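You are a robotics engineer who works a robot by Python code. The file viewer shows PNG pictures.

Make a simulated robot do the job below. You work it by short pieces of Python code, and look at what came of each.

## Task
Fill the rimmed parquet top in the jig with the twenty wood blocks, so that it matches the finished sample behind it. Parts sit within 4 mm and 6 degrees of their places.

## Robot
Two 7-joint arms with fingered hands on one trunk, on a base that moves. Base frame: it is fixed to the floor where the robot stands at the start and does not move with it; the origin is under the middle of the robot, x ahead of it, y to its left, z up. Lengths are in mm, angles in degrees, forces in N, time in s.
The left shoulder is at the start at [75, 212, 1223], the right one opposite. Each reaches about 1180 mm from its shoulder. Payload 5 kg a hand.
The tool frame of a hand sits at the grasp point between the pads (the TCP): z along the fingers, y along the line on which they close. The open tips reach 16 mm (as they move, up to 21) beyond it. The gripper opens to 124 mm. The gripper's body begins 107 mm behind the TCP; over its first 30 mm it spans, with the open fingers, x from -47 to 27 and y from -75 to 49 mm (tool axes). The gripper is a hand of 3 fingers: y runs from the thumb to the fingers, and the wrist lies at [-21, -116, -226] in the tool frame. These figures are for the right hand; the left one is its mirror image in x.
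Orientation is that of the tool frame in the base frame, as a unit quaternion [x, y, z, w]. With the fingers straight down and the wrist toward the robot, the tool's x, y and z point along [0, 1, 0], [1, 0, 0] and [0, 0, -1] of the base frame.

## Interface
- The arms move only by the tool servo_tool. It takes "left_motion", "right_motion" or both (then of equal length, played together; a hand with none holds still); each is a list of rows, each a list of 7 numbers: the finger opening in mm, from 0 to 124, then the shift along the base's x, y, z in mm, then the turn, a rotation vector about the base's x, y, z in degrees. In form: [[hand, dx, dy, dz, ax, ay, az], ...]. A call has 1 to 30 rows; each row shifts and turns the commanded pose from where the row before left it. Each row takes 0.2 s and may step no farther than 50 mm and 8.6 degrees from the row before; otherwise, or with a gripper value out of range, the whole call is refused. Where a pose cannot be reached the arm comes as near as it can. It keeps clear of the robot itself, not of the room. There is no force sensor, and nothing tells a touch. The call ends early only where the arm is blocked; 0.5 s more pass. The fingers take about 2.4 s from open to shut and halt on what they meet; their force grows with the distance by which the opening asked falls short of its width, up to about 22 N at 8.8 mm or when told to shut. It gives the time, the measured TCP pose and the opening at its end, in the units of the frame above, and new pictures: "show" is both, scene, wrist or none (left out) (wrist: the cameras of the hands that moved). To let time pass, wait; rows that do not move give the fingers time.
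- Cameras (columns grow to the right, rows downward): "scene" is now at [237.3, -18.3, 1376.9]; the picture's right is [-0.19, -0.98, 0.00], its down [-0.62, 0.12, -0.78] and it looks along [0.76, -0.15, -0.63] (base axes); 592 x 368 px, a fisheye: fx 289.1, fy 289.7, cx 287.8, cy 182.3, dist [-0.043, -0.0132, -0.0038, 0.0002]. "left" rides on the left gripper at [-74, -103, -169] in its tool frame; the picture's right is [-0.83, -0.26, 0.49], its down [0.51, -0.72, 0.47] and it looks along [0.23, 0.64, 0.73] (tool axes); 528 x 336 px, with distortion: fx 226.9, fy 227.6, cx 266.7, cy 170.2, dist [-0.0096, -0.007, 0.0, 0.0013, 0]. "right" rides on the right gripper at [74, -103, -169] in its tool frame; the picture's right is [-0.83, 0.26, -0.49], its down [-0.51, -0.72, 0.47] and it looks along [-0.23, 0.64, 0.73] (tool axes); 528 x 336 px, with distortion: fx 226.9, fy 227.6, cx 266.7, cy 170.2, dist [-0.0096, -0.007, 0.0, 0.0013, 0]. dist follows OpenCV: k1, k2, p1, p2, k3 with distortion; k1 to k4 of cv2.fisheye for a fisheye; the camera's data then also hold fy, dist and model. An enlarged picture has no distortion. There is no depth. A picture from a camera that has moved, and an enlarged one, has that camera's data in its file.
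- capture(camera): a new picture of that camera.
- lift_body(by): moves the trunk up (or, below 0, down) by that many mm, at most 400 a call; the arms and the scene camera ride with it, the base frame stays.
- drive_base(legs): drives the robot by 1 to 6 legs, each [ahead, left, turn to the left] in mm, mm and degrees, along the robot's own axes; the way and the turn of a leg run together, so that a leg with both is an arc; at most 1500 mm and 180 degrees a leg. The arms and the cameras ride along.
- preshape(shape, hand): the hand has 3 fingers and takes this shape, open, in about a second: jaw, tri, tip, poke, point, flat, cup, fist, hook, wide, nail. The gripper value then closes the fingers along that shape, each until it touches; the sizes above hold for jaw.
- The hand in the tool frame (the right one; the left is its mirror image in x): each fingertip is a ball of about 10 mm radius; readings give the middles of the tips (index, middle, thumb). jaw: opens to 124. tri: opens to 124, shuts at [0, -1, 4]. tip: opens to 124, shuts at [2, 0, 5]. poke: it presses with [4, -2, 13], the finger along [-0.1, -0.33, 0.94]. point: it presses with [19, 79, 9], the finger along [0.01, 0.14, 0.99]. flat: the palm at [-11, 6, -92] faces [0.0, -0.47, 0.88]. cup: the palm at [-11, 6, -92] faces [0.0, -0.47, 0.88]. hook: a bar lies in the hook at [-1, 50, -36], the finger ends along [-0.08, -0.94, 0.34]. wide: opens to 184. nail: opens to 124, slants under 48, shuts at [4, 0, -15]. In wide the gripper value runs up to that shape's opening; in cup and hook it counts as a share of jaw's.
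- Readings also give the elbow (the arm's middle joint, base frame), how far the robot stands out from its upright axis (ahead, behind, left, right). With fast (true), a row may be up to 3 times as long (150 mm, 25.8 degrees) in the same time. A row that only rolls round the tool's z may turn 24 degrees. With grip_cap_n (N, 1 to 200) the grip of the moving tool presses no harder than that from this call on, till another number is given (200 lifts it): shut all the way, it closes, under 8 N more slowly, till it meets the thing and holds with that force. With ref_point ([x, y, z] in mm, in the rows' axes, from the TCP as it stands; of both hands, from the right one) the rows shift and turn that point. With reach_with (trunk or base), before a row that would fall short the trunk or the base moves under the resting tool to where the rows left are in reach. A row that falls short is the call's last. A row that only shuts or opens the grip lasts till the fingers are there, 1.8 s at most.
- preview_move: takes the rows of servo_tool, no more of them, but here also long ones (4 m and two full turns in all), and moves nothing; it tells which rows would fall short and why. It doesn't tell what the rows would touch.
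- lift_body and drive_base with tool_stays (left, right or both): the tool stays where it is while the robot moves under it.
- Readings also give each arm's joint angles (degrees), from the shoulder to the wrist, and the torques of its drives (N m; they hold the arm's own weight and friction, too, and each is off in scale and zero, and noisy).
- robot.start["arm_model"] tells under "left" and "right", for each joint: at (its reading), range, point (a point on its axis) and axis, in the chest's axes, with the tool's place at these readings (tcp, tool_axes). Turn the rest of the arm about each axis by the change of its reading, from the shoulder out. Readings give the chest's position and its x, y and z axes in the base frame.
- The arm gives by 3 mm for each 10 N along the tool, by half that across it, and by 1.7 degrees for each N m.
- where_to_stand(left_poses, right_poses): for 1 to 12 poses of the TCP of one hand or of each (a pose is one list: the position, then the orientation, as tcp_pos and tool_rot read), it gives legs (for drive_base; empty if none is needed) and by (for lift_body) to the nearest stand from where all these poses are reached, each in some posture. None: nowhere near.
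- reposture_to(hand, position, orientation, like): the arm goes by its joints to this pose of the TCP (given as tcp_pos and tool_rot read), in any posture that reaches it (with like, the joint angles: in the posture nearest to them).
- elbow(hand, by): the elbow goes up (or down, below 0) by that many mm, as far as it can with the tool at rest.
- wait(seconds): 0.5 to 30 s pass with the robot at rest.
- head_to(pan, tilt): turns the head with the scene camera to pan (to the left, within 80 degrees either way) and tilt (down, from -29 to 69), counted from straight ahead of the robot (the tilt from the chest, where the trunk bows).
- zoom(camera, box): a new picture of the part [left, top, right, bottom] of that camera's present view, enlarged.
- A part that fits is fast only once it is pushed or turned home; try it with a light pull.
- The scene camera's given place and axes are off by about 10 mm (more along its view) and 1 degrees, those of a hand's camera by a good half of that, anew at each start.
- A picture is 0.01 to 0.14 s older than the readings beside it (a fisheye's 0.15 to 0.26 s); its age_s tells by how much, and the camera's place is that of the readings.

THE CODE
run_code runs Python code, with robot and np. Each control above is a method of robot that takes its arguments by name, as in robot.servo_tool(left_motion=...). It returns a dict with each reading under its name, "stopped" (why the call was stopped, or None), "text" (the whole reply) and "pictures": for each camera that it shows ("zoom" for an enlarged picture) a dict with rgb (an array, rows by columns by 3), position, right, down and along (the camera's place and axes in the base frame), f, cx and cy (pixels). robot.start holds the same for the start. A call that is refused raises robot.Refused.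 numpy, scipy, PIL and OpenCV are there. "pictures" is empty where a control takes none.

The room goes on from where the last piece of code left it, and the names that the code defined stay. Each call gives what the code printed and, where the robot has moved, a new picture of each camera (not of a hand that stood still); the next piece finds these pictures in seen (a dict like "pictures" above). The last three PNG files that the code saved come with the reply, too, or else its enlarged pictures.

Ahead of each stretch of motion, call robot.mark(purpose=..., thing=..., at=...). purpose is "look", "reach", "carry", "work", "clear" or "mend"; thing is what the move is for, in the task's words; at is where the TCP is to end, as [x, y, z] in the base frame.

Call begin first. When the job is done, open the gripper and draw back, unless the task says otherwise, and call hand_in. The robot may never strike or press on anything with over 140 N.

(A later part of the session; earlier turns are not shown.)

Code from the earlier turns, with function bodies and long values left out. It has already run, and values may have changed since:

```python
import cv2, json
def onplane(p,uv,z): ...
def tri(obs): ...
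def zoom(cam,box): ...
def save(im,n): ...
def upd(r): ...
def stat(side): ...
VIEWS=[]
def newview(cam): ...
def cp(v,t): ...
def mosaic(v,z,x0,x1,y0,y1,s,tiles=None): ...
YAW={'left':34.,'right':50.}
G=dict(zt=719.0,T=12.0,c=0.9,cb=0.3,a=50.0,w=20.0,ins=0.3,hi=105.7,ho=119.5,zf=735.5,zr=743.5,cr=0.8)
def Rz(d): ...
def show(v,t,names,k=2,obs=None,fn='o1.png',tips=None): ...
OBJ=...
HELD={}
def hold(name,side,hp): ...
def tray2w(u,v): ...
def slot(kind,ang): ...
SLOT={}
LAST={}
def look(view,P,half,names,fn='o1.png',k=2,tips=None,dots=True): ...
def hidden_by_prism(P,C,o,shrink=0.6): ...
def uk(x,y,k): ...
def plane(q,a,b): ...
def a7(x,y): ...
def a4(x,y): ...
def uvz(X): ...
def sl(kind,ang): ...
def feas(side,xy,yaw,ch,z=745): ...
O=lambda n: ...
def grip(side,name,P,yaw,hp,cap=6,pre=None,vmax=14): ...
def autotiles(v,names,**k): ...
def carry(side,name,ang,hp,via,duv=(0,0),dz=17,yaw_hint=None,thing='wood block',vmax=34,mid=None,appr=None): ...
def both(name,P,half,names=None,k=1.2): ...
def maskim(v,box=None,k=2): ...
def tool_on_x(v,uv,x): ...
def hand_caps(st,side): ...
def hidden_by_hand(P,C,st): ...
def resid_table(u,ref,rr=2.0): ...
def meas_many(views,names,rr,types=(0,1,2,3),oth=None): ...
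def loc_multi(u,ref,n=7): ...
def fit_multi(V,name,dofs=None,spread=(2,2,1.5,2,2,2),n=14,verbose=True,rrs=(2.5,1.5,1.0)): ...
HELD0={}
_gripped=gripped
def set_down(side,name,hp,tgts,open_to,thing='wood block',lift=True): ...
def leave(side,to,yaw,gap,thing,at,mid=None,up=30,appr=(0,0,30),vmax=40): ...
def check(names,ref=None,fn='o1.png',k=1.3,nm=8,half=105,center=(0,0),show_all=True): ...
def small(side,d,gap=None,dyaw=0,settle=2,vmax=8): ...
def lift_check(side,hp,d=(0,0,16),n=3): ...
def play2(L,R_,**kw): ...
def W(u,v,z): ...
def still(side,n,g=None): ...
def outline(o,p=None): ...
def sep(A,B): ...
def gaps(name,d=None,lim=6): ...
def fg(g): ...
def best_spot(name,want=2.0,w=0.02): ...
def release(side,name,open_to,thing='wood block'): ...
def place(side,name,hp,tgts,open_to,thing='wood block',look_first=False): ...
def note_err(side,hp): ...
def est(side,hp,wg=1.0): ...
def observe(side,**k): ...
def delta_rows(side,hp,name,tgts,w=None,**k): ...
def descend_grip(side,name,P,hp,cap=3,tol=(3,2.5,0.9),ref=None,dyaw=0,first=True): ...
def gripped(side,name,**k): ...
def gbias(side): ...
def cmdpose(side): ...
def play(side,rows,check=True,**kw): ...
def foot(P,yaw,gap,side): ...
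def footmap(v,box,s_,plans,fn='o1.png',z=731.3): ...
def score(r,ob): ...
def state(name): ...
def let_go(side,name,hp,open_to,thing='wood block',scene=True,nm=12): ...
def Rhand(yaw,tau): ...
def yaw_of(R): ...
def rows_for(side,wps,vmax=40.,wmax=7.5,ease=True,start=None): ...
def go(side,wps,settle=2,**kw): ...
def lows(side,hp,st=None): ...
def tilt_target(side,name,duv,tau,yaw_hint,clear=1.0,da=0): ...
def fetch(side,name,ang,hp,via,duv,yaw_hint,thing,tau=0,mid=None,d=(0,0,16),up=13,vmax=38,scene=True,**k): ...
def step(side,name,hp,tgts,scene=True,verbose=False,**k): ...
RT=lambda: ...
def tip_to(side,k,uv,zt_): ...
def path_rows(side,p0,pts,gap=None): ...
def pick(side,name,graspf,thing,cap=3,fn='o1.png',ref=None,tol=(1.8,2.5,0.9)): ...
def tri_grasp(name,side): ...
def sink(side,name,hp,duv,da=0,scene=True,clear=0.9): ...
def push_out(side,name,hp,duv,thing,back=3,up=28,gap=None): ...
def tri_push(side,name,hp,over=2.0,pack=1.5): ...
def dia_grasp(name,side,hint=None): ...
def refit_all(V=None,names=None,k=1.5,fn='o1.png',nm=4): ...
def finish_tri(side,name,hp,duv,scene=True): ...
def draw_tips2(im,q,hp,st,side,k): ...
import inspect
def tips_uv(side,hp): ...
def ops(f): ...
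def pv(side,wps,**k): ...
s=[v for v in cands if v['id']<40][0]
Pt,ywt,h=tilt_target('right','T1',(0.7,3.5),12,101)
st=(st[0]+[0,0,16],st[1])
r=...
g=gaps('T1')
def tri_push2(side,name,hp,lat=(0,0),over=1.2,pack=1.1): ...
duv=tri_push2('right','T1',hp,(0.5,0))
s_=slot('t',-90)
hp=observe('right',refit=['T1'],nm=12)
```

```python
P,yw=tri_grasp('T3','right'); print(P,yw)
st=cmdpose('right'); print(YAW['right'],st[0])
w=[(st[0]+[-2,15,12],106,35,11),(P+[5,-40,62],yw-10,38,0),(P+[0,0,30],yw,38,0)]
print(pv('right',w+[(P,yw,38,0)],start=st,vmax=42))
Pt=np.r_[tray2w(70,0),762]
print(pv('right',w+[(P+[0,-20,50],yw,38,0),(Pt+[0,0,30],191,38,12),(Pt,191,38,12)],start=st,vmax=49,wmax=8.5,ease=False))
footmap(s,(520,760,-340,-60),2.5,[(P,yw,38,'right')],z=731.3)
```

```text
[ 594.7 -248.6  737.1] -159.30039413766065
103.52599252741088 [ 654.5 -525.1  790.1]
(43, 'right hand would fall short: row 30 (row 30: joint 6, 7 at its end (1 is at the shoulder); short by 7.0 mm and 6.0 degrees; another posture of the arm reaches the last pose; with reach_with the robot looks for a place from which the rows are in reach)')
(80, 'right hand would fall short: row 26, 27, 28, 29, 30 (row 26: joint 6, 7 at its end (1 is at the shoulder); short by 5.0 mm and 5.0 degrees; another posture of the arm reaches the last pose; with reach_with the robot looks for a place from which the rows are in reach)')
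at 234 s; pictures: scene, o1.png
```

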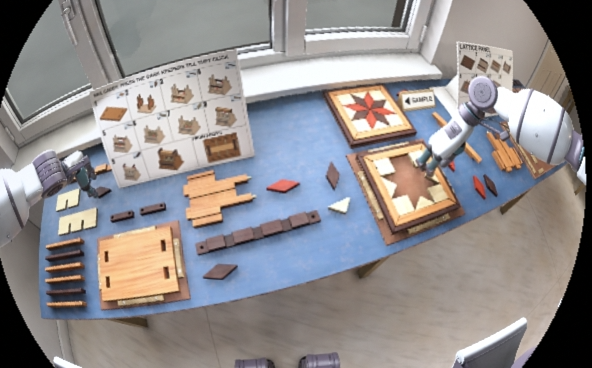

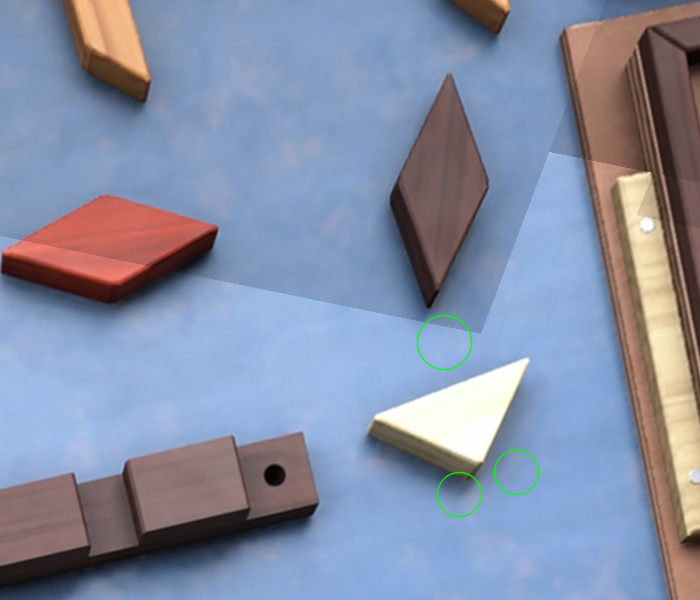

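```python
OBJ['T3']['p'][2]%=360
P,yw=tri_grasp('T3','right'); print(P,yw)
w=[(st[0]+[-2,15,12],106,35,11),(P+[5,-40,62],yw-10,38,0),(P+[0,0,30],yw,38,0)]
print(pv('right',w+[(P,yw,38,0)],start=st,vmax=42))
print(pv('right',w+[(P+[0,-20,50],yw,38,0),(Pt+[0,0,30],191,38,12),(Pt,191,38,12)],start=st,vmax=49,wmax=8.5,ease=False))
```

```text
[ 594.7 -248.6  737.1] 200.69960586233935
(17, 'every row is in reach')
(21, 'every row is in reach')
at 234 s; pictures: scene
```

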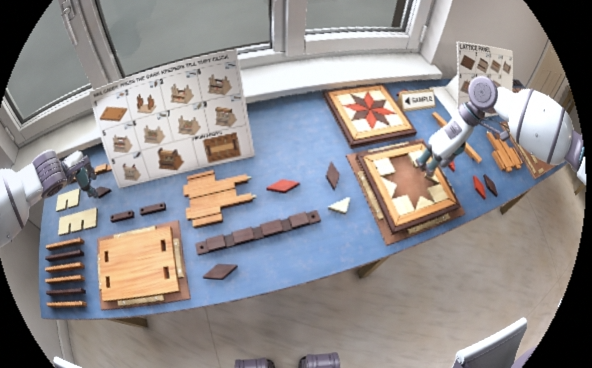

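```python
robot.mark(purpose='reach',thing='light triangle block',at=P.tolist())
go('right',w,start=st,vmax=42)
stat('right')
hp=observe('right',ref=['T3','D1'],verbose=True,scene=False)
look(LAST['V'][0],[*OBJ['T3']['p'][:2],731],70,['T3','D1'],'o1.png',k=1.5)
```

```text
moved [-59.2 275.7 -24.2] asked [-59.8 276.5 -22.9] off cmd [ 4.3  0.9 -2.2]
right p [ 596.1 -248.8  766.1] yaw -159.06 z [-0.006, -0.001, -1.0] gap 35.2 jaw tips [[8.8, 28.1, 5.2], [-15.4, 28.0, 4.3], [0.1, -28.8, 4.6]] q [110.0, 39.4, -108.6, 108.0, 104.0, -94.3, -132.7] elb [540.6, -567.0, 1154.5] t 238.2
 view 139 right ex [-0.0, 0.0, -0.0, -0.3, -0.8, 0.1] ref 40/46 {}
 hand [ 595.8 -249.6  766.2] yaw -159.09 tilt [-0.006, -0.002] true-cmd [ 4.   0.1 -2.1]
  nb {}
at 238 s; pictures: scene, right, o1.png
```

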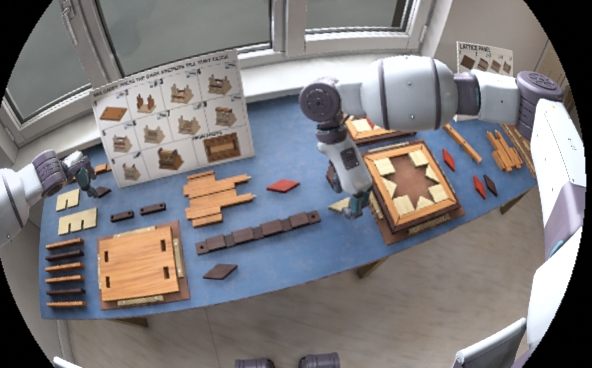

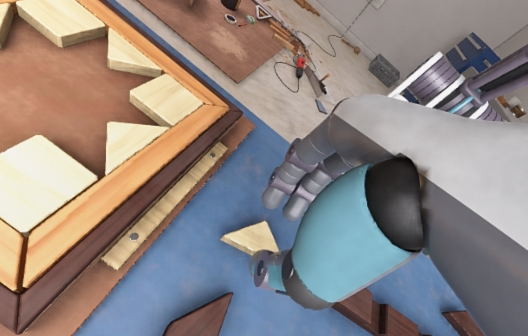

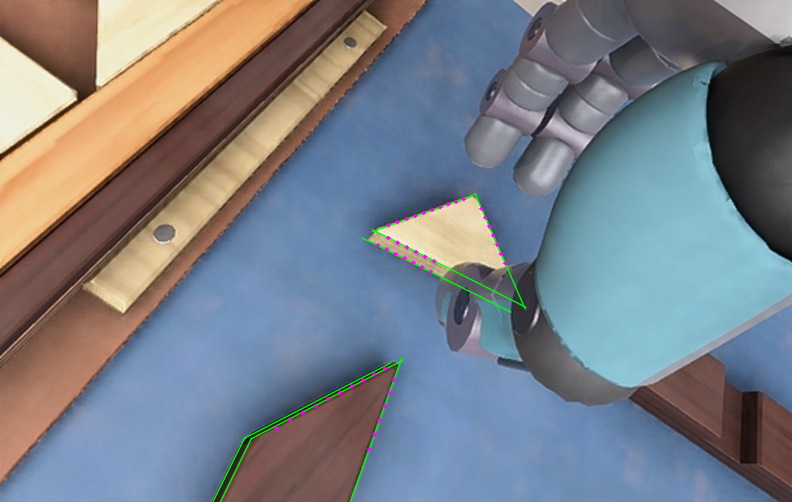

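```python
hp=pick('right','T3',tri_grasp,'light triangle block',ref=['D1'])
print(HELD['right'])
```

```text
hover err [ 1.1 -1.1 29.1] dyaw -0.2 n 30 ex [-0.3 -0.8  0.1]
   moved [ -1.3   1.6 -29.4] asked [ -0.7   0.6 -29.5] off cmd [ 3.7  1.9 -2.1]
 down err [-0.5 -1.1  0.1] reading z 17.4 vision z 17.7
right p [ 595.1 -247.4  736.8] yaw -159.06 z [-0.006, -0.001, -1.0] gap 24.4 jaw tips [[7.6, 21.7, 4.9], [-14.8, 21.0, 5.6], [0.3, -22.6, 3.6]] q [107.5, 38.6, -109.1, 106.3, 101.8, -93.0, -133.4] elb [541.8, -561.7, 1137.4] t 240.8
   T3 score 16.7/19 [607.94, -239.45, 196.86] sd [0.23, 0.14, 0.5]
   T3 score 7.2/16 [600.42, -235.37, 196.83] sd [0.33, 0.19, 0.59]
 view 142 ['D1'] 16 ex [1.9, 0.4, -0.6] hand [ 597.4 -246.9  736. ] in hand [ -3.2 -12.6  16.6] angle 356.0
('T3', array([ -3.2, -12.6,  16.6]), array([[-0.1,  1. , -0. ],
       [ 1. ,  0.1,  0. ],
       [ 0. , -0. , -1. ]]))
at 241 s; pictures: scene, right, o1.png
```

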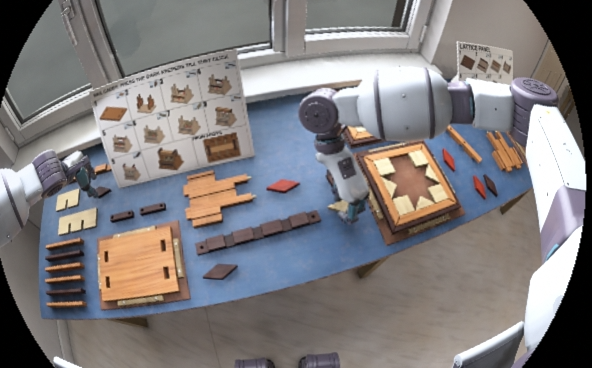

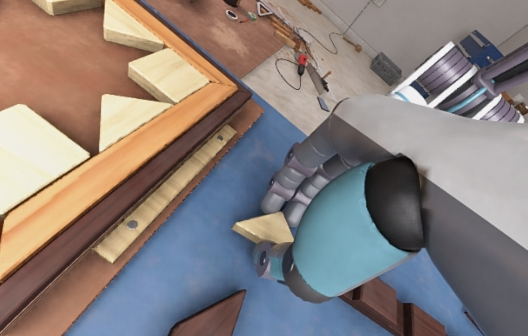

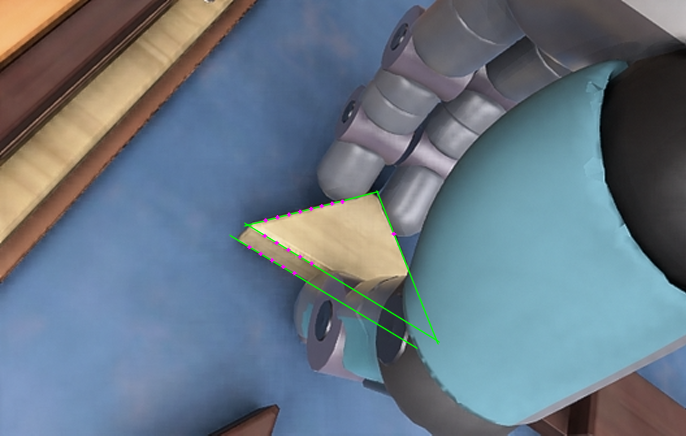

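```python
HELD.pop('right'); OBJ['T3']['p']=np.array([607.5,-241.5,200.7,0,0,0.]); OBJ['T3']['on']='table'
d1=OBJ['D1']['p'].copy()
hp=observe('right',refit=['T3','D1'],nm=14,verbose=True)
print(OBJ['D1']['p']-d1)
both('T3',[*OBJ['T3']['p'][:2],731],60,names=['T3','D1'],k=1.6)
```

```text
view 143 right ex [-0.0, -0.1, 0.1, 0.6, -0.3, 0.1] ref 0/0 {'T3': '16/17', 'D1': '13/15'}
 view 144 scene ex [0.0, 0.0, 0.0, 0.1, -0.0, 0.1] ref 99/105 {'T3': '21/23', 'D1': '17/18'}
 hand [ 595.8 -247.8  736.8] yaw -159.01 tilt [-0.004, -0.001] true-cmd [ 4.7  1.3 -2. ]
  nb {}
  T3 [605.9, -240.4, 197.3] sd [0.26, 0.33, 0.37]  
  D1 [687.2, -236.8, -1.8] sd [0.34, 0.28, 0.34]  
[-0.2  0.7  1.2  0.   0.   0. ]
at 241 s; pictures: none, as the robot has not moved
```

View /workdir/runs/start0/o1.png

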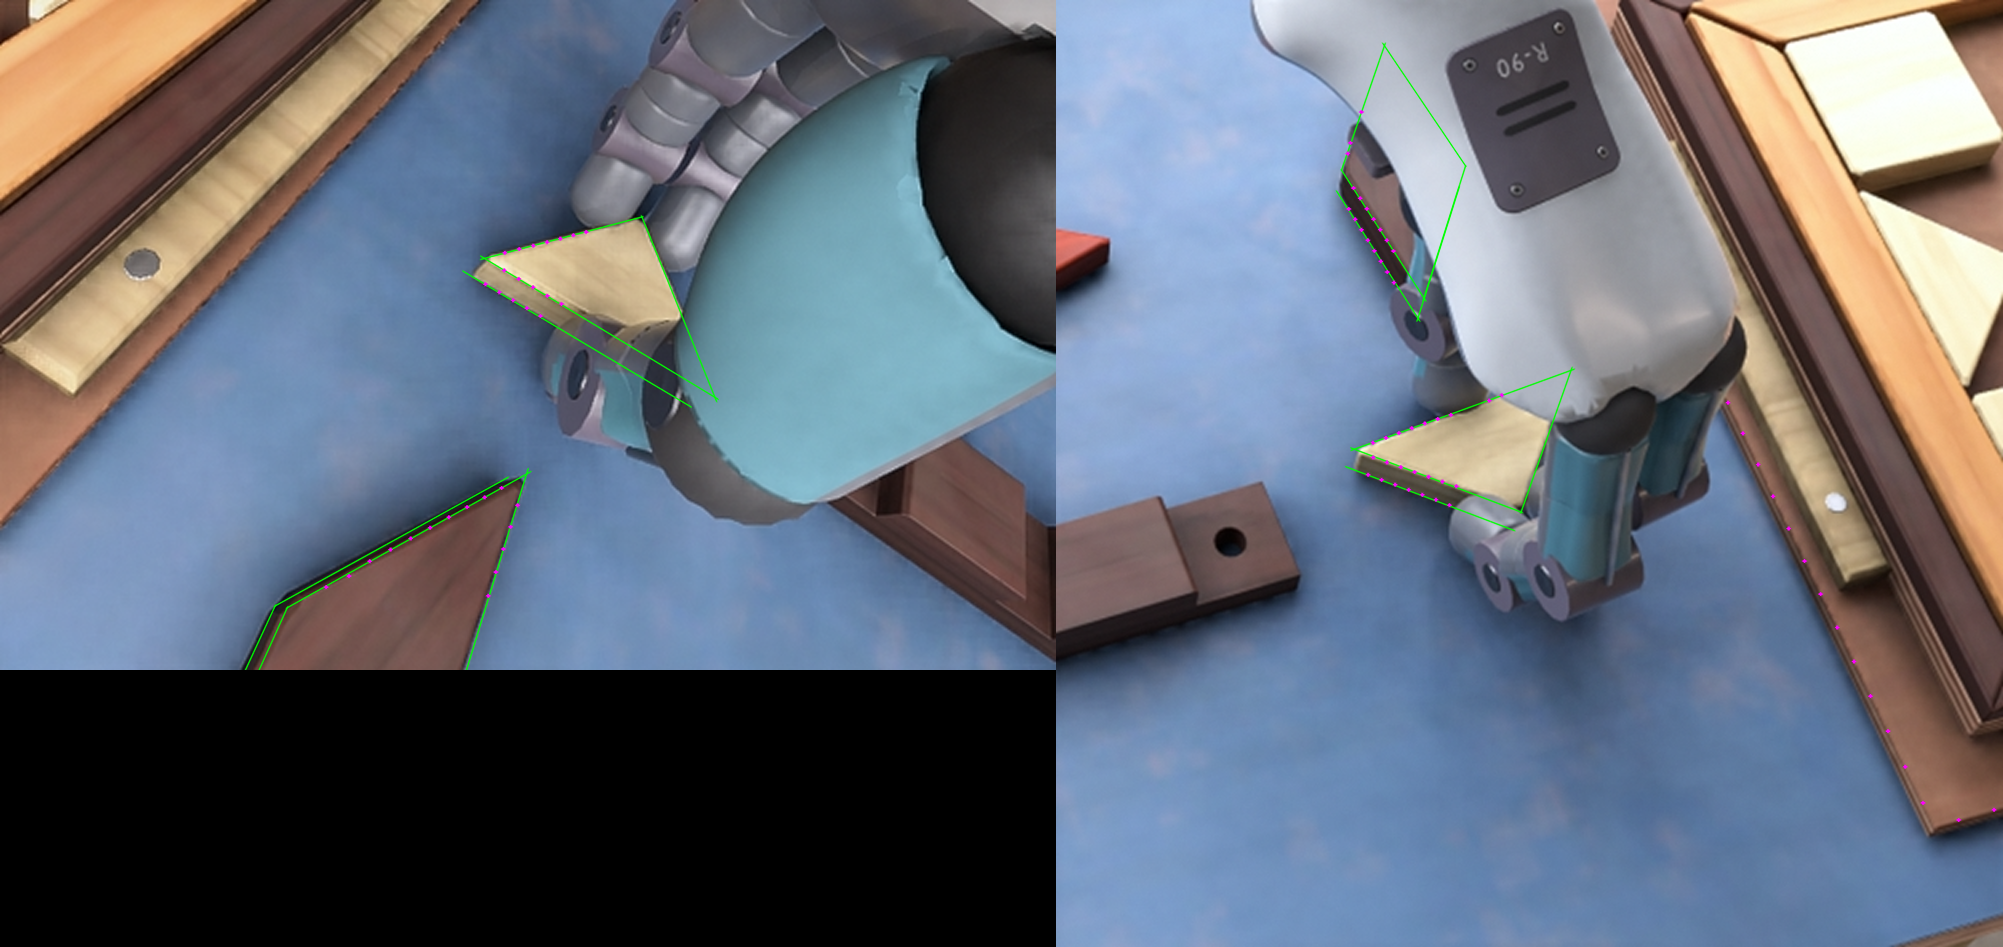

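```python
def set_held(side,name,hp):
    o=OBJ[name]['p']; pos=np.array([o[0],o[1],G['zt']]); HELD[side]=(name,hp[1].T@(pos-hp[0]),hp[1].T@Rz(o[2])); HELD0[name]=HELD[side]; print(HELD[side])
keep=OBJ['T3'].copy(); print(OBJ['T3'],OBJ['T1'])
set_held('right','T3',hp)
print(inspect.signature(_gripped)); ops(_gripped)
```

```text
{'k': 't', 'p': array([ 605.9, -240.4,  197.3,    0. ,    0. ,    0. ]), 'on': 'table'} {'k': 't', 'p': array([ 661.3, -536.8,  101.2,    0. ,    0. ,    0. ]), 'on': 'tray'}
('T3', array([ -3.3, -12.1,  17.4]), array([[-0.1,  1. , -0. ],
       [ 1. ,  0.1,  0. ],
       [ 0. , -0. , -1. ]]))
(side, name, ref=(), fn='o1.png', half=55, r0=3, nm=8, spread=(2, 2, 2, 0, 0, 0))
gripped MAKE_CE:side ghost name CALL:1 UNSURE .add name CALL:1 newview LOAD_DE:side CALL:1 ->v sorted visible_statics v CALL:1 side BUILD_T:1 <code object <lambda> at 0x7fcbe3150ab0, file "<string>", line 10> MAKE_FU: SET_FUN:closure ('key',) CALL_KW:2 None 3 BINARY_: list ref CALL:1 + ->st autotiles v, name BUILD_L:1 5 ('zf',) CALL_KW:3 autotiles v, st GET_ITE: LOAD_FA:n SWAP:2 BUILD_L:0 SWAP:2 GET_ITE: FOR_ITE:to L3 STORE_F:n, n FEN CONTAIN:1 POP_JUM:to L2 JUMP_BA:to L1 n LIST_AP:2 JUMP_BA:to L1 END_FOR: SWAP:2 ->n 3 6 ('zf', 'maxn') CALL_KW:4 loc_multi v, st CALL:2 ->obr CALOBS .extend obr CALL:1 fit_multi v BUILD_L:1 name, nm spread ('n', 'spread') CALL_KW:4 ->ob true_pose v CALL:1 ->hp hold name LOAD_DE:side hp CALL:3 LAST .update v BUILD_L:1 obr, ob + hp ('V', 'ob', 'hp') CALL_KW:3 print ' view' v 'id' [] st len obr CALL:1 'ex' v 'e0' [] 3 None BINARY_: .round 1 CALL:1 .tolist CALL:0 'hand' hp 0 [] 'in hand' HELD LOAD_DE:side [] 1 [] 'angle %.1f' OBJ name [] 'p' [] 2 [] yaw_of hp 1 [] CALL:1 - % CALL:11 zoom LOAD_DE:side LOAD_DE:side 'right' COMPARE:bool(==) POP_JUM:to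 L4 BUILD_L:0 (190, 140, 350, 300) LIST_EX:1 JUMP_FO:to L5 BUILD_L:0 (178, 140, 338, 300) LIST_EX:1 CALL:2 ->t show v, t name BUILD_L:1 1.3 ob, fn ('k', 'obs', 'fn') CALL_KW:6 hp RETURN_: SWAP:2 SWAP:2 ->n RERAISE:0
at 241 s; pictures: none, as the robot has not moved
```

```python
hold('T3','right',hp); HELD0['T3']=HELD['right']; print(HELD['right'][1])
SLOT['T3']=0
Pt,ywt,h=tilt_target('right','T3',(-3.2,-0.6),12,191); print(Pt,ywt,h)
st=cmdpose('right'); st=(st[0]+[0,0,16],st[1])
r=pv('right',[(st[0]+[5,-10,28],200,0),(st[0]+[25,-45,48],199,0),(Pt+[-4,7,35],ywt,0,12),(Pt+[0,0,13],ywt,0,12),(Pt,ywt,0,12)],start=st,vmax=38); print(r)
assert 'every row' in r[1]
hp=fetch('right','T3',0,hp,[(5,-10,28,-1),(25,-45,48,-2)],(-3.2,-0.6),191,'light triangle block',tau=12)
print(state('T3'),fg(gaps('T3')))
both('T3',[*tray2w(65,0),755],60)
```

```text
[ -3.3 -12.1  17.4]
[ 709.6 -444.6  761.7] 194.86076379814597 10.021572796622308
(11, 'every row is in reach')
to [ 709.6 -444.6  761.7] 194.9 h 10.0
   moved [-2.3  0.5 15.7] asked [ 0.  0. 16.] off cmd [ 1.7  2.2 -2.3]
 gap 24.4 -> 24.0
   moved [ 117.9 -195.6   21. ] asked [ 115.1 -196.6   21.3] off cmd [ 4.5  3.2 -2.6]
right p [ 710.7 -442.5  773.5] yaw -165.04 z [0.194, 0.054, -0.979] gap 24.0 jaw tips [[7.6, 21.7, 4.9], [-15.4, 21.7, 5.6], [0.3, -22.6, 3.6]] q [113.0, 55.5, -107.8, 97.9, 95.7, -90.8, -153.0] elb [450.8, -664.3, 1184.3] t 244.3
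 view 145 right ex [-0.1, -0.0, -0.1, -0.9, -0.1, -0.2] ref 142/174 {'T3': '17/18', 'S1': '27/35', 'Q1': '39/44'}
 view 146 scene ex [-0.0, 0.0, 0.0, -0.3, 0.6, 0.3] ref 161/172 {'T3': '27/32', 'S1': '25/30', 'Q1': '15/17', 'Q3': '50/53'}
 hand [ 710.  -442.8  773.2] yaw -165.10 tilt [0.195, 0.052] true-cmd [ 3.8  2.8 -2.9]
  nb {'S1': [1.2, 0.1, 0.1], 'Q1': [1.5, -1.0, -0.3], 'Q3': [1.4, 0.0, -0.1]}
  T3 [725.2, -435.9, 191.9, 760.0, -2.3, 10.8] sd [0.17, 0.2, 0.32, 0.29, 0.6, 0.86] dev [-1.64, 0.9, 0.83] over floor 22.8
  in hand [ -2.8 -13.5  16.2] {'S1': 3.3, 'Q1': 5.3, 'Q3': 2.4}
 lows [24.5 14.2]
[-1.6  0.9  0.8 22.8] {'S1': 3.3, 'Q1': 5.3, 'Q3': 2.4}
at 244 s; pictures: scene, right, o1.png
```

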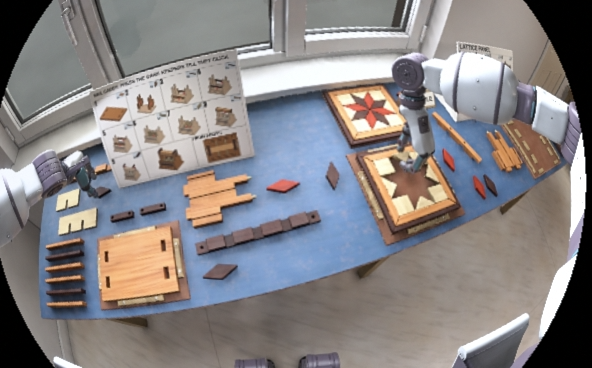

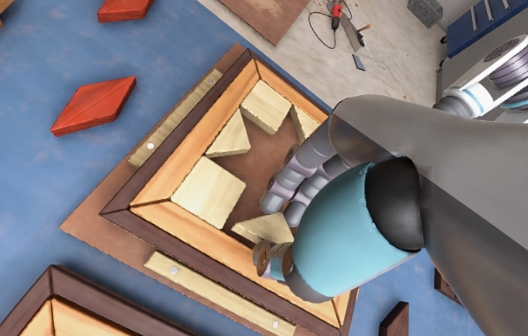

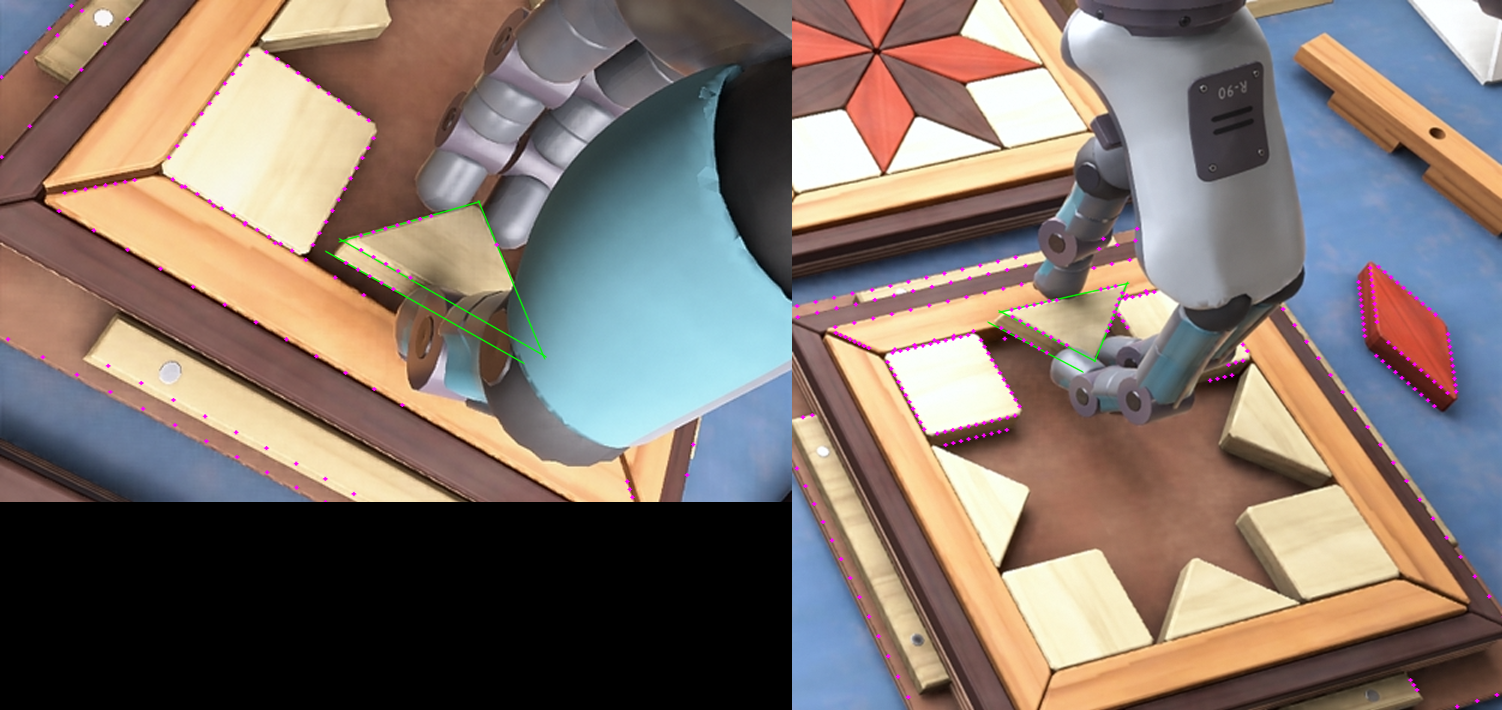

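```python
hp=sink('right','T3',hp,(-2.6,-0.4))
g=gaps('T3'); print(fg(g)); assert min(list(g.values())+[9])>0.2,g
hp=let_go('right','T3',hp,34,'light triangle block')
print(tips_uv('right',hp).round(1),lows('right',hp),tri_push2('right','T3',hp,(0,-0.4)))
both('T3',[*tray2w(65,0),755],60)
```

```text
moved [ -0.8  -1.8 -11. ] asked [ -0.8  -1.2 -11.4] off cmd [ 4.5  2.6 -2.2]
  in hand [ -3.1 -12.9  16.1] {'S1': 3.7, 'Q1': 3.4, 'Q3': 4.4}
 -> [-2.09, -1.1, -0.41, 11.92] tilt [-1.7, 11.4] TCPz 762.2 lows [13.8  3. ] true-cmd [ 4.8  1.9 -2.5]
{'S1': 3.7, 'Q1': 3.4, 'Q3': 4.4}
 landed [-3.4, -0.87, 1.23] shift in tool [-0.3, 1.3] turn 1.6 (in-hand y was -12.9) {'S1': 4.5, 'Q1': 3.6, 'Q3': 4.2} n 69
[[ 41.8 -15.4  14.7]
 [ 41.5   8.6  14.5]
 [ 95.1  -3.9  27.2]] [14.6  1.7] [9.  2.9]
at 247 s; pictures: scene, right, o1.png
```

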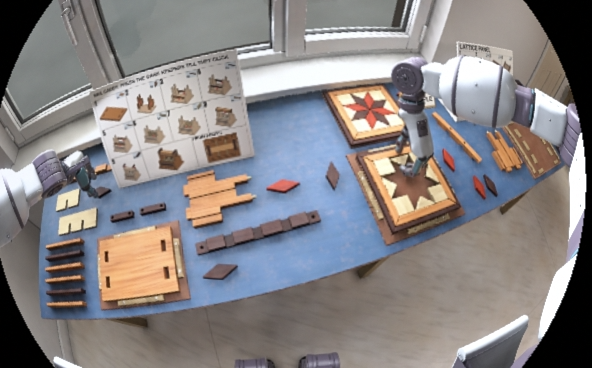

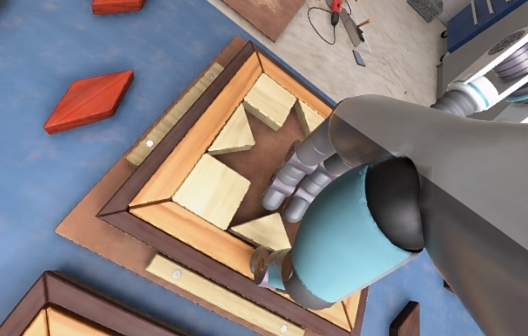

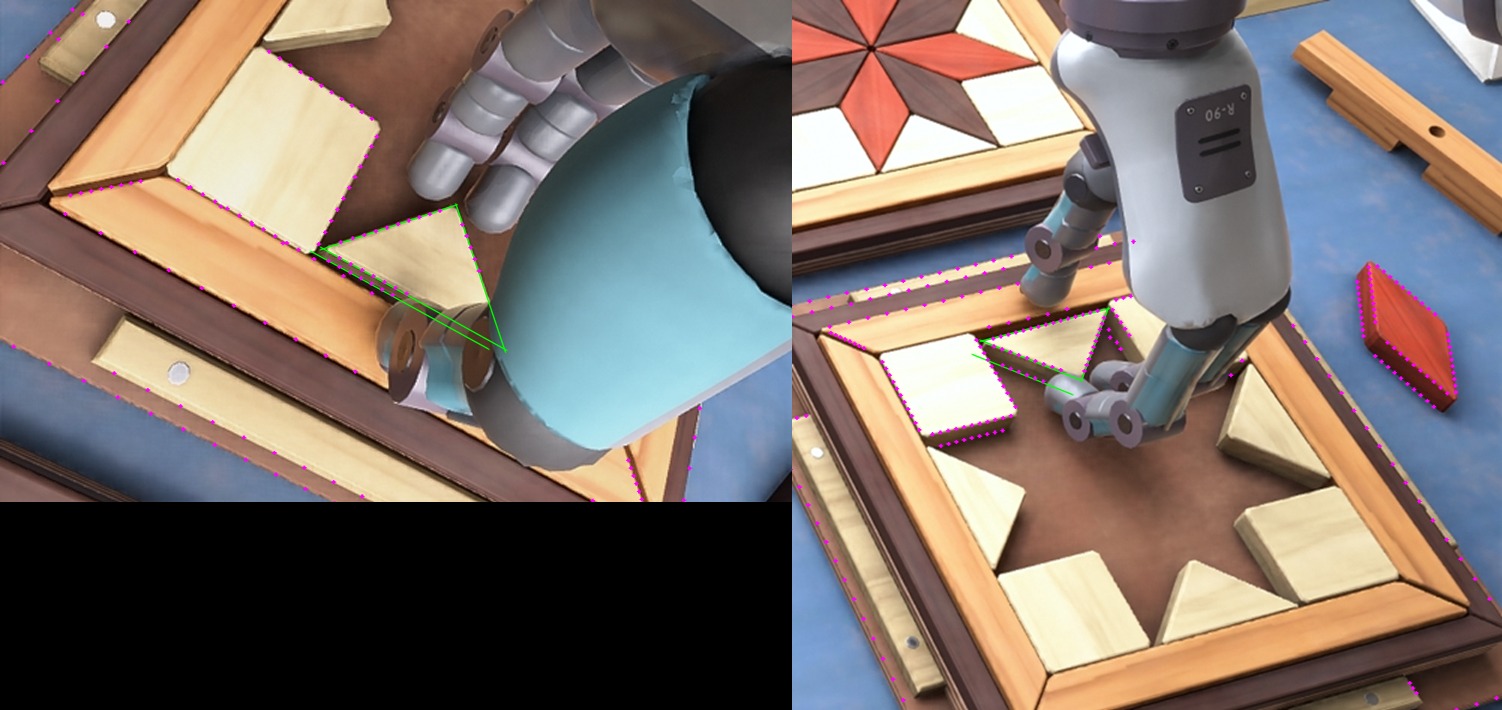

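```python
push_out('right','T3',hp,np.array([9.8,2.2]),'light triangle block')
s_=slot('t',0); OBJ['T3']['p'][:2]=tray2w(*(s_[:2]*(1+1.1/85.4)+[0,-0.5]))
hp=observe('right',refit=['T3'],nm=12)
refit_all(k=2)
```

```text
moved [ 9.2  3.1 -0.1] asked [9.2 4.  0. ] off cmd [ 4.4  1.6 -2.3]
   moved [-5.4 -1.6 29.2] asked [-2.7 -1.2 28. ] off cmd [ 1.8  1.2 -1.1]
 view 151 right ex [-0.0, -0.1, -0.0, -0.1, 0.3, 1.0] ref 199/262 {'T3': '21/25', 'S1': '23/28', 'Q1': '31/33', 'Q3': '1/1'}
 view 152 scene ex [-0.1, 0.0, 0.0, 0.1, 0.9, -0.3] ref 195/221 {'T3': '28/34', 'S1': '34/41', 'Q1': '21/26', 'Q3': '50/53'}
 hand [ 713.8 -442.7  792.5] yaw -165.98 tilt [0.204, 0.049] true-cmd [ 1.9  1.4 -0.2]
  nb {'S1': [1.0, 0.2, -0.0], 'Q1': [1.4, -1.1, -0.1], 'Q3': [1.5, 0.1, -0.1]}
  T3 [728.0, -435.1, 190.8] sd [0.11, 0.13, 0.26] dev [1.48, 1.27, -0.29] 
tray moved [0.19, 0.07] -0.03 deg score 299/342
{'S1': [1.1, 0.1, 0.0], 'S2': [-0.8, 1.2, 0.2], 'S3': [-0.2, -0.9, 0.1], 'S4': [-0.8, 1.1, -0.1], 'T1': [1.7, -0.8, 0.5], 'T2': [-0.7, 1.3, 0.2], 'T3': [1.5, 0.6, 0.2], 'T4': [-1.3, -1.3, 0.2], 'Q1': [1.4, -1.4, 0.1], 'Q2': [-0.2, -1.3, -0.2], 'Q3': [1.5, 0.1, -0.1], 'Q4': [-1.4, 1.3, -0.0]}
at 249 s; pictures: scene, right, o1.png
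```

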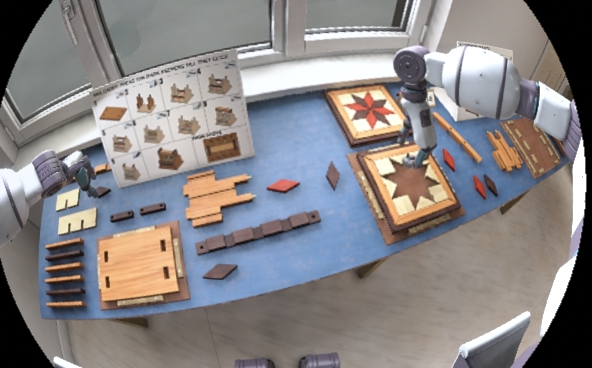

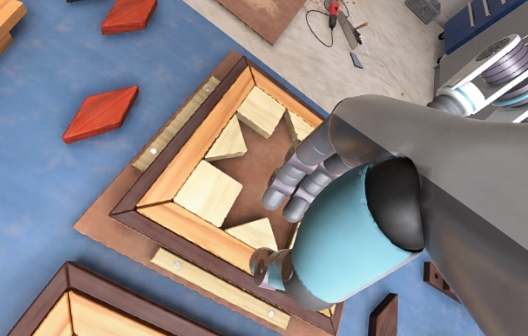

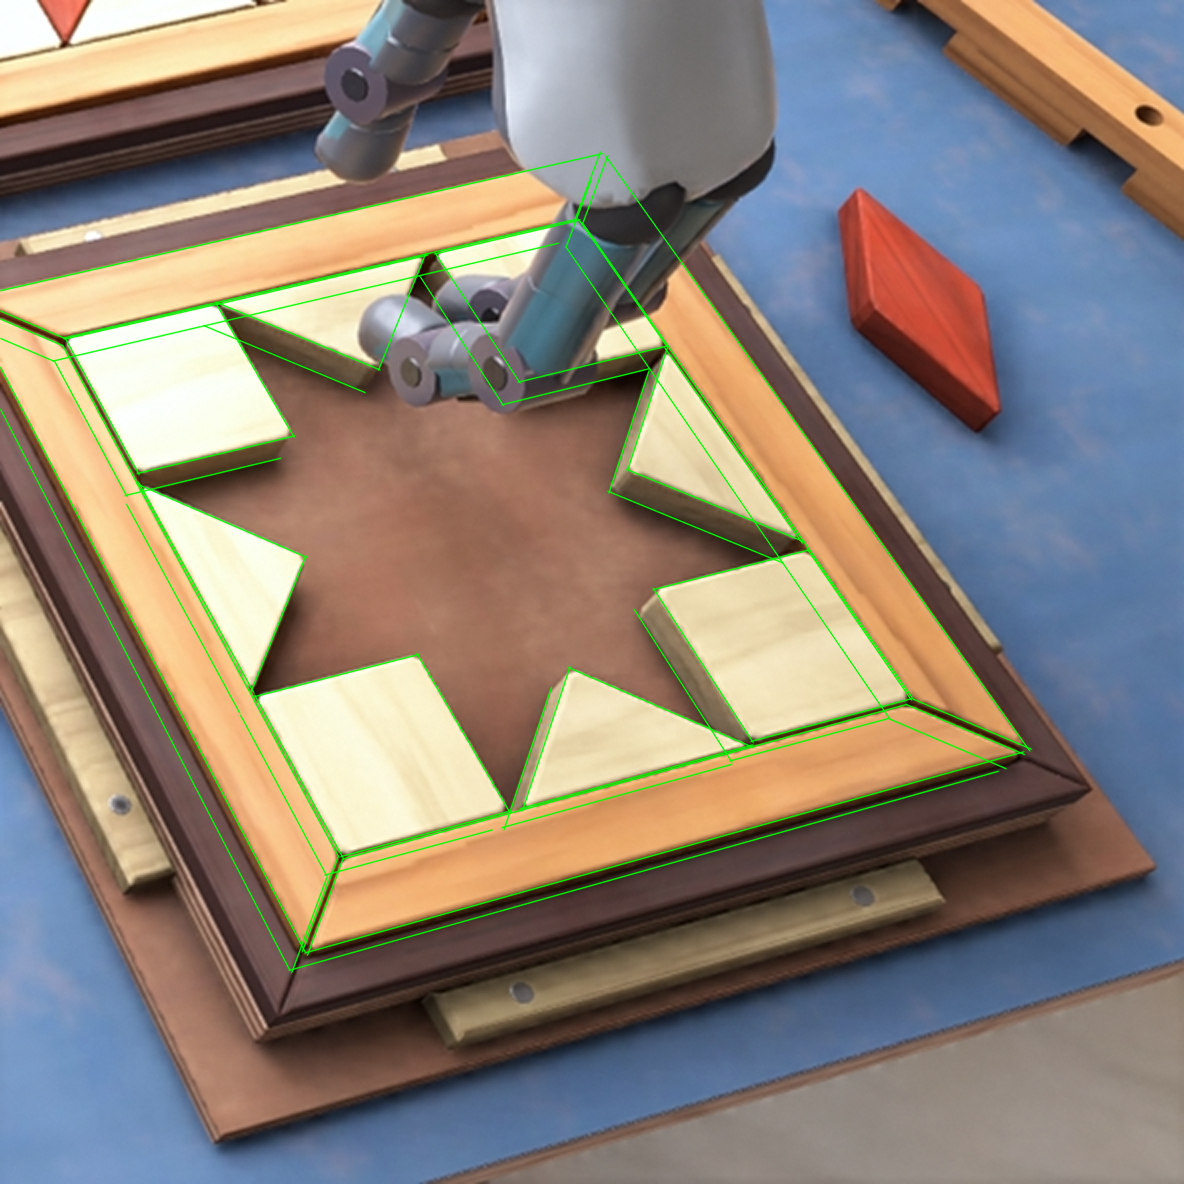

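```python
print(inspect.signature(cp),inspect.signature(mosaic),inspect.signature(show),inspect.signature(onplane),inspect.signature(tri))
X=W(890,-767,731); print(X)
out=[]
for v in VIEWS:
    for i,t in enumerate(v['tiles']):
        d=X-np.array(t['position']); z=d@np.array(t['along'])
        if z<=0: continue
        px=t['cx']+t['f']*(d@np.array(t['right']))/z; py=t['cy']+t['f']*(d@np.array(t['down']))/z
        h,w=t['rgb'].shape[:2]
        if 0<px<w and 0<py<h: out.append((v['id'],v['cam'],i,round(t['f']/z,2),int(px),int(py),np.round(t['position']).tolist()))
for o in out: print(o)
```

```text
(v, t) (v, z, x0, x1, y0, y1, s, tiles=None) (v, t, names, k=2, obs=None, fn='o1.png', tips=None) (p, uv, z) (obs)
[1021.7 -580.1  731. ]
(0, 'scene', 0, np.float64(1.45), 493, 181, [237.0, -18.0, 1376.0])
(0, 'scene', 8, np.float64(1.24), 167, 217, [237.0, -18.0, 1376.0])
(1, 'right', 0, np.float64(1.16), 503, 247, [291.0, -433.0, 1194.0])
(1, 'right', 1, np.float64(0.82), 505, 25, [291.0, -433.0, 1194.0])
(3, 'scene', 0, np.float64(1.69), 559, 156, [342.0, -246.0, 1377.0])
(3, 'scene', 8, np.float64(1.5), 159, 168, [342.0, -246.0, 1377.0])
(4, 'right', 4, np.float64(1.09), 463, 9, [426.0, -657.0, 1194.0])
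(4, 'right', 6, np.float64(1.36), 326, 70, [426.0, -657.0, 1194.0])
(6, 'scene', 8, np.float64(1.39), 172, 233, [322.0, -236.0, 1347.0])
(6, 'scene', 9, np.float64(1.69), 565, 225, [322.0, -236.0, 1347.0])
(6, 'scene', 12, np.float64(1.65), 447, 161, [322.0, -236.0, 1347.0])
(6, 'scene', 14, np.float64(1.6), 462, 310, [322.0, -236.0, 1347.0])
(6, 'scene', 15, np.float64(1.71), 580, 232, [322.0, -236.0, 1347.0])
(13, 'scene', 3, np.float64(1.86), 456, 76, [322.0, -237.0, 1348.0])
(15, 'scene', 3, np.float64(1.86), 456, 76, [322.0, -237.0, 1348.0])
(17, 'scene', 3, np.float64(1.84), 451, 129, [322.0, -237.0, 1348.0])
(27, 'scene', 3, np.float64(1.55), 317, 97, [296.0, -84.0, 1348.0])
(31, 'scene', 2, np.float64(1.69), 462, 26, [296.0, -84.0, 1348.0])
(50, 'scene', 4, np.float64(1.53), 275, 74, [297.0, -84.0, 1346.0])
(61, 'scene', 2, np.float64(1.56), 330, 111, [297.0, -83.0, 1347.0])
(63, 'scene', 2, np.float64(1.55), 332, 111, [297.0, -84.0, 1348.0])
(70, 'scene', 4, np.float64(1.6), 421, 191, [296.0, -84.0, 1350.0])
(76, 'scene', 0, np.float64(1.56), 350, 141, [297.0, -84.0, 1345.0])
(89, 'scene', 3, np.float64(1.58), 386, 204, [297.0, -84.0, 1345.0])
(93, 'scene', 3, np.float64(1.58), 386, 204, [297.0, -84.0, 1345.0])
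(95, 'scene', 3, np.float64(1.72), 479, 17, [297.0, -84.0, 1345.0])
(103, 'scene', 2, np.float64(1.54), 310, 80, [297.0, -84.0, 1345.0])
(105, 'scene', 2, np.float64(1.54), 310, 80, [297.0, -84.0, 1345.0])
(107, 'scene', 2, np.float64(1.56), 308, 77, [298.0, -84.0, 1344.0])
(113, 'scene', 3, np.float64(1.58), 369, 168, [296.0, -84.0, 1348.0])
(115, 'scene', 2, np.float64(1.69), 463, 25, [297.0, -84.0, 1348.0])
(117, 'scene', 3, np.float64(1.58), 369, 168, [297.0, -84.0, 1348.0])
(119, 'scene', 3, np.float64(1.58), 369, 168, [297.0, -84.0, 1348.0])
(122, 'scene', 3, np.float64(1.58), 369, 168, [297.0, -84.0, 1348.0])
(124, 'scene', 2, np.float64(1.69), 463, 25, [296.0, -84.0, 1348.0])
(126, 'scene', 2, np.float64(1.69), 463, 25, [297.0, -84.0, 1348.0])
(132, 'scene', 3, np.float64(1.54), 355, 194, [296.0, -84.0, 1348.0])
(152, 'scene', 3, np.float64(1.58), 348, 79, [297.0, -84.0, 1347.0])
at 249 s; pictures: none, as the robot has not moved
```

```python
def crop(t,px,py,hw=150,hh=100,k=2.5):
    im=t['rgb']; h,w=im.shape[:2]; im=np.pad(im,((hh,hh),(hw,hw),(0,0)))
    return cv2.resize(im[py:py+2*hh,px:px+2*hw],None,fx=k,fy=k,interpolation=cv2.INTER_CUBIC)
sel=[o for o in out if (o[0],o[2]) in[(6,12),(4,6),(1,0),(70,4)]]
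ims=[crop(VIEWS[o[0]]['tiles'][o[2]],o[4],o[5],160,110) for o in sel]
save(np.vstack([np.hstack(ims[:2]),np.hstack(ims[2:])]),'o1.png')
```

```text
at 249 s; pictures: o1.png
```

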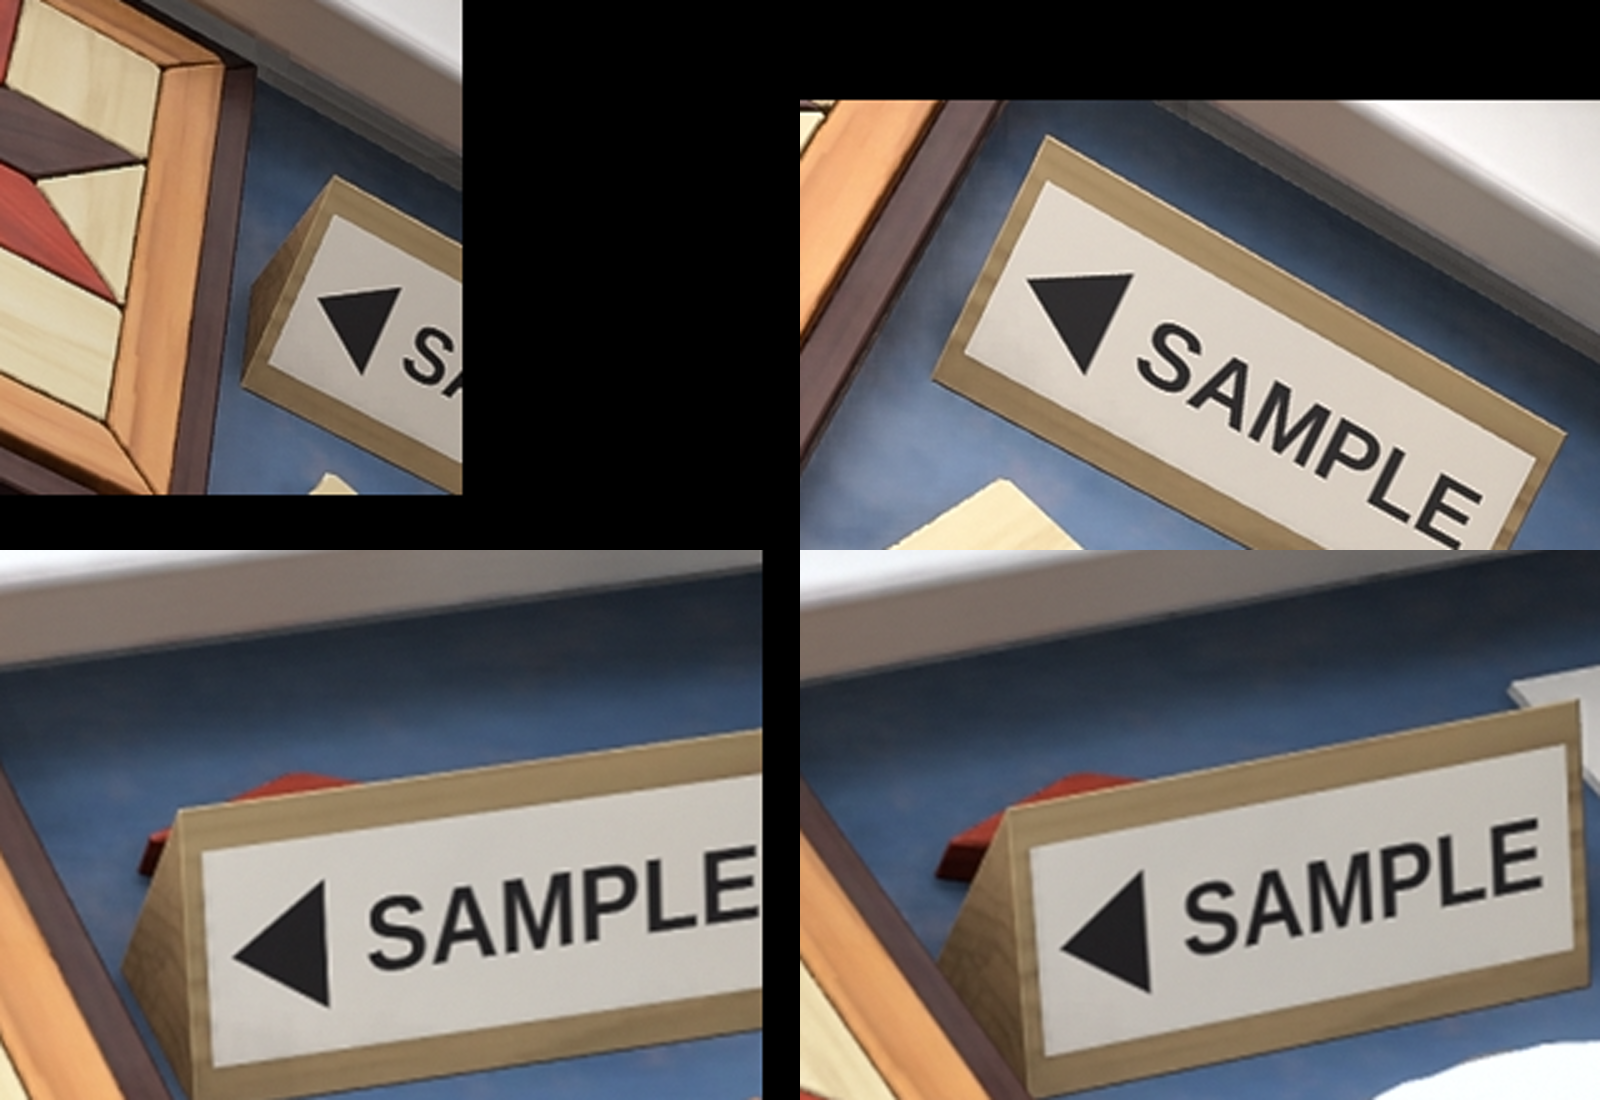

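```python
s=newview('scene')
t=zoom('scene',[300,0,480,112]); s['tiles'].append(t)
im=t['rgb'].copy(); print(im.shape)
im=cv2.resize(im,None,fx=2.5,fy=2.5,interpolation=cv2.INTER_CUBIC)
def proj(t,X):
    d=np.array(X)-np.array(t['position']); z=d@np.array(t['along']); return np.array([t['cx']+t['f']*(d@np.array(t['right']))/z,t['cy']+t['f']*(d@np.array(t['down']))/z])
for u_,col in[(936,(255,0,0)),(1000,(0,255,0)),(1050,(0,0,255)),(1100,(255,0,255))]:
    a=proj(t,W(u_,-450,782))*2.5; b=proj(t,W(u_,-1000,782))*2.5; cv2.line(im,tuple(a.astype(int).tolist()),tuple(b.astype(int).tolist()),col,1,cv2.LINE_AA)
for v_ in(-500,-600,-700,-800,-900):
    a=proj(t,W(936,v_,782))*2.5; cv2.putText(im,str(v_),tuple(a.astype(int).tolist()),0,0.6,(255,0,0),1)
save(im,'o1.png')
```

```text
(592, 592, 3)
at 249 s; pictures: o1.png
```

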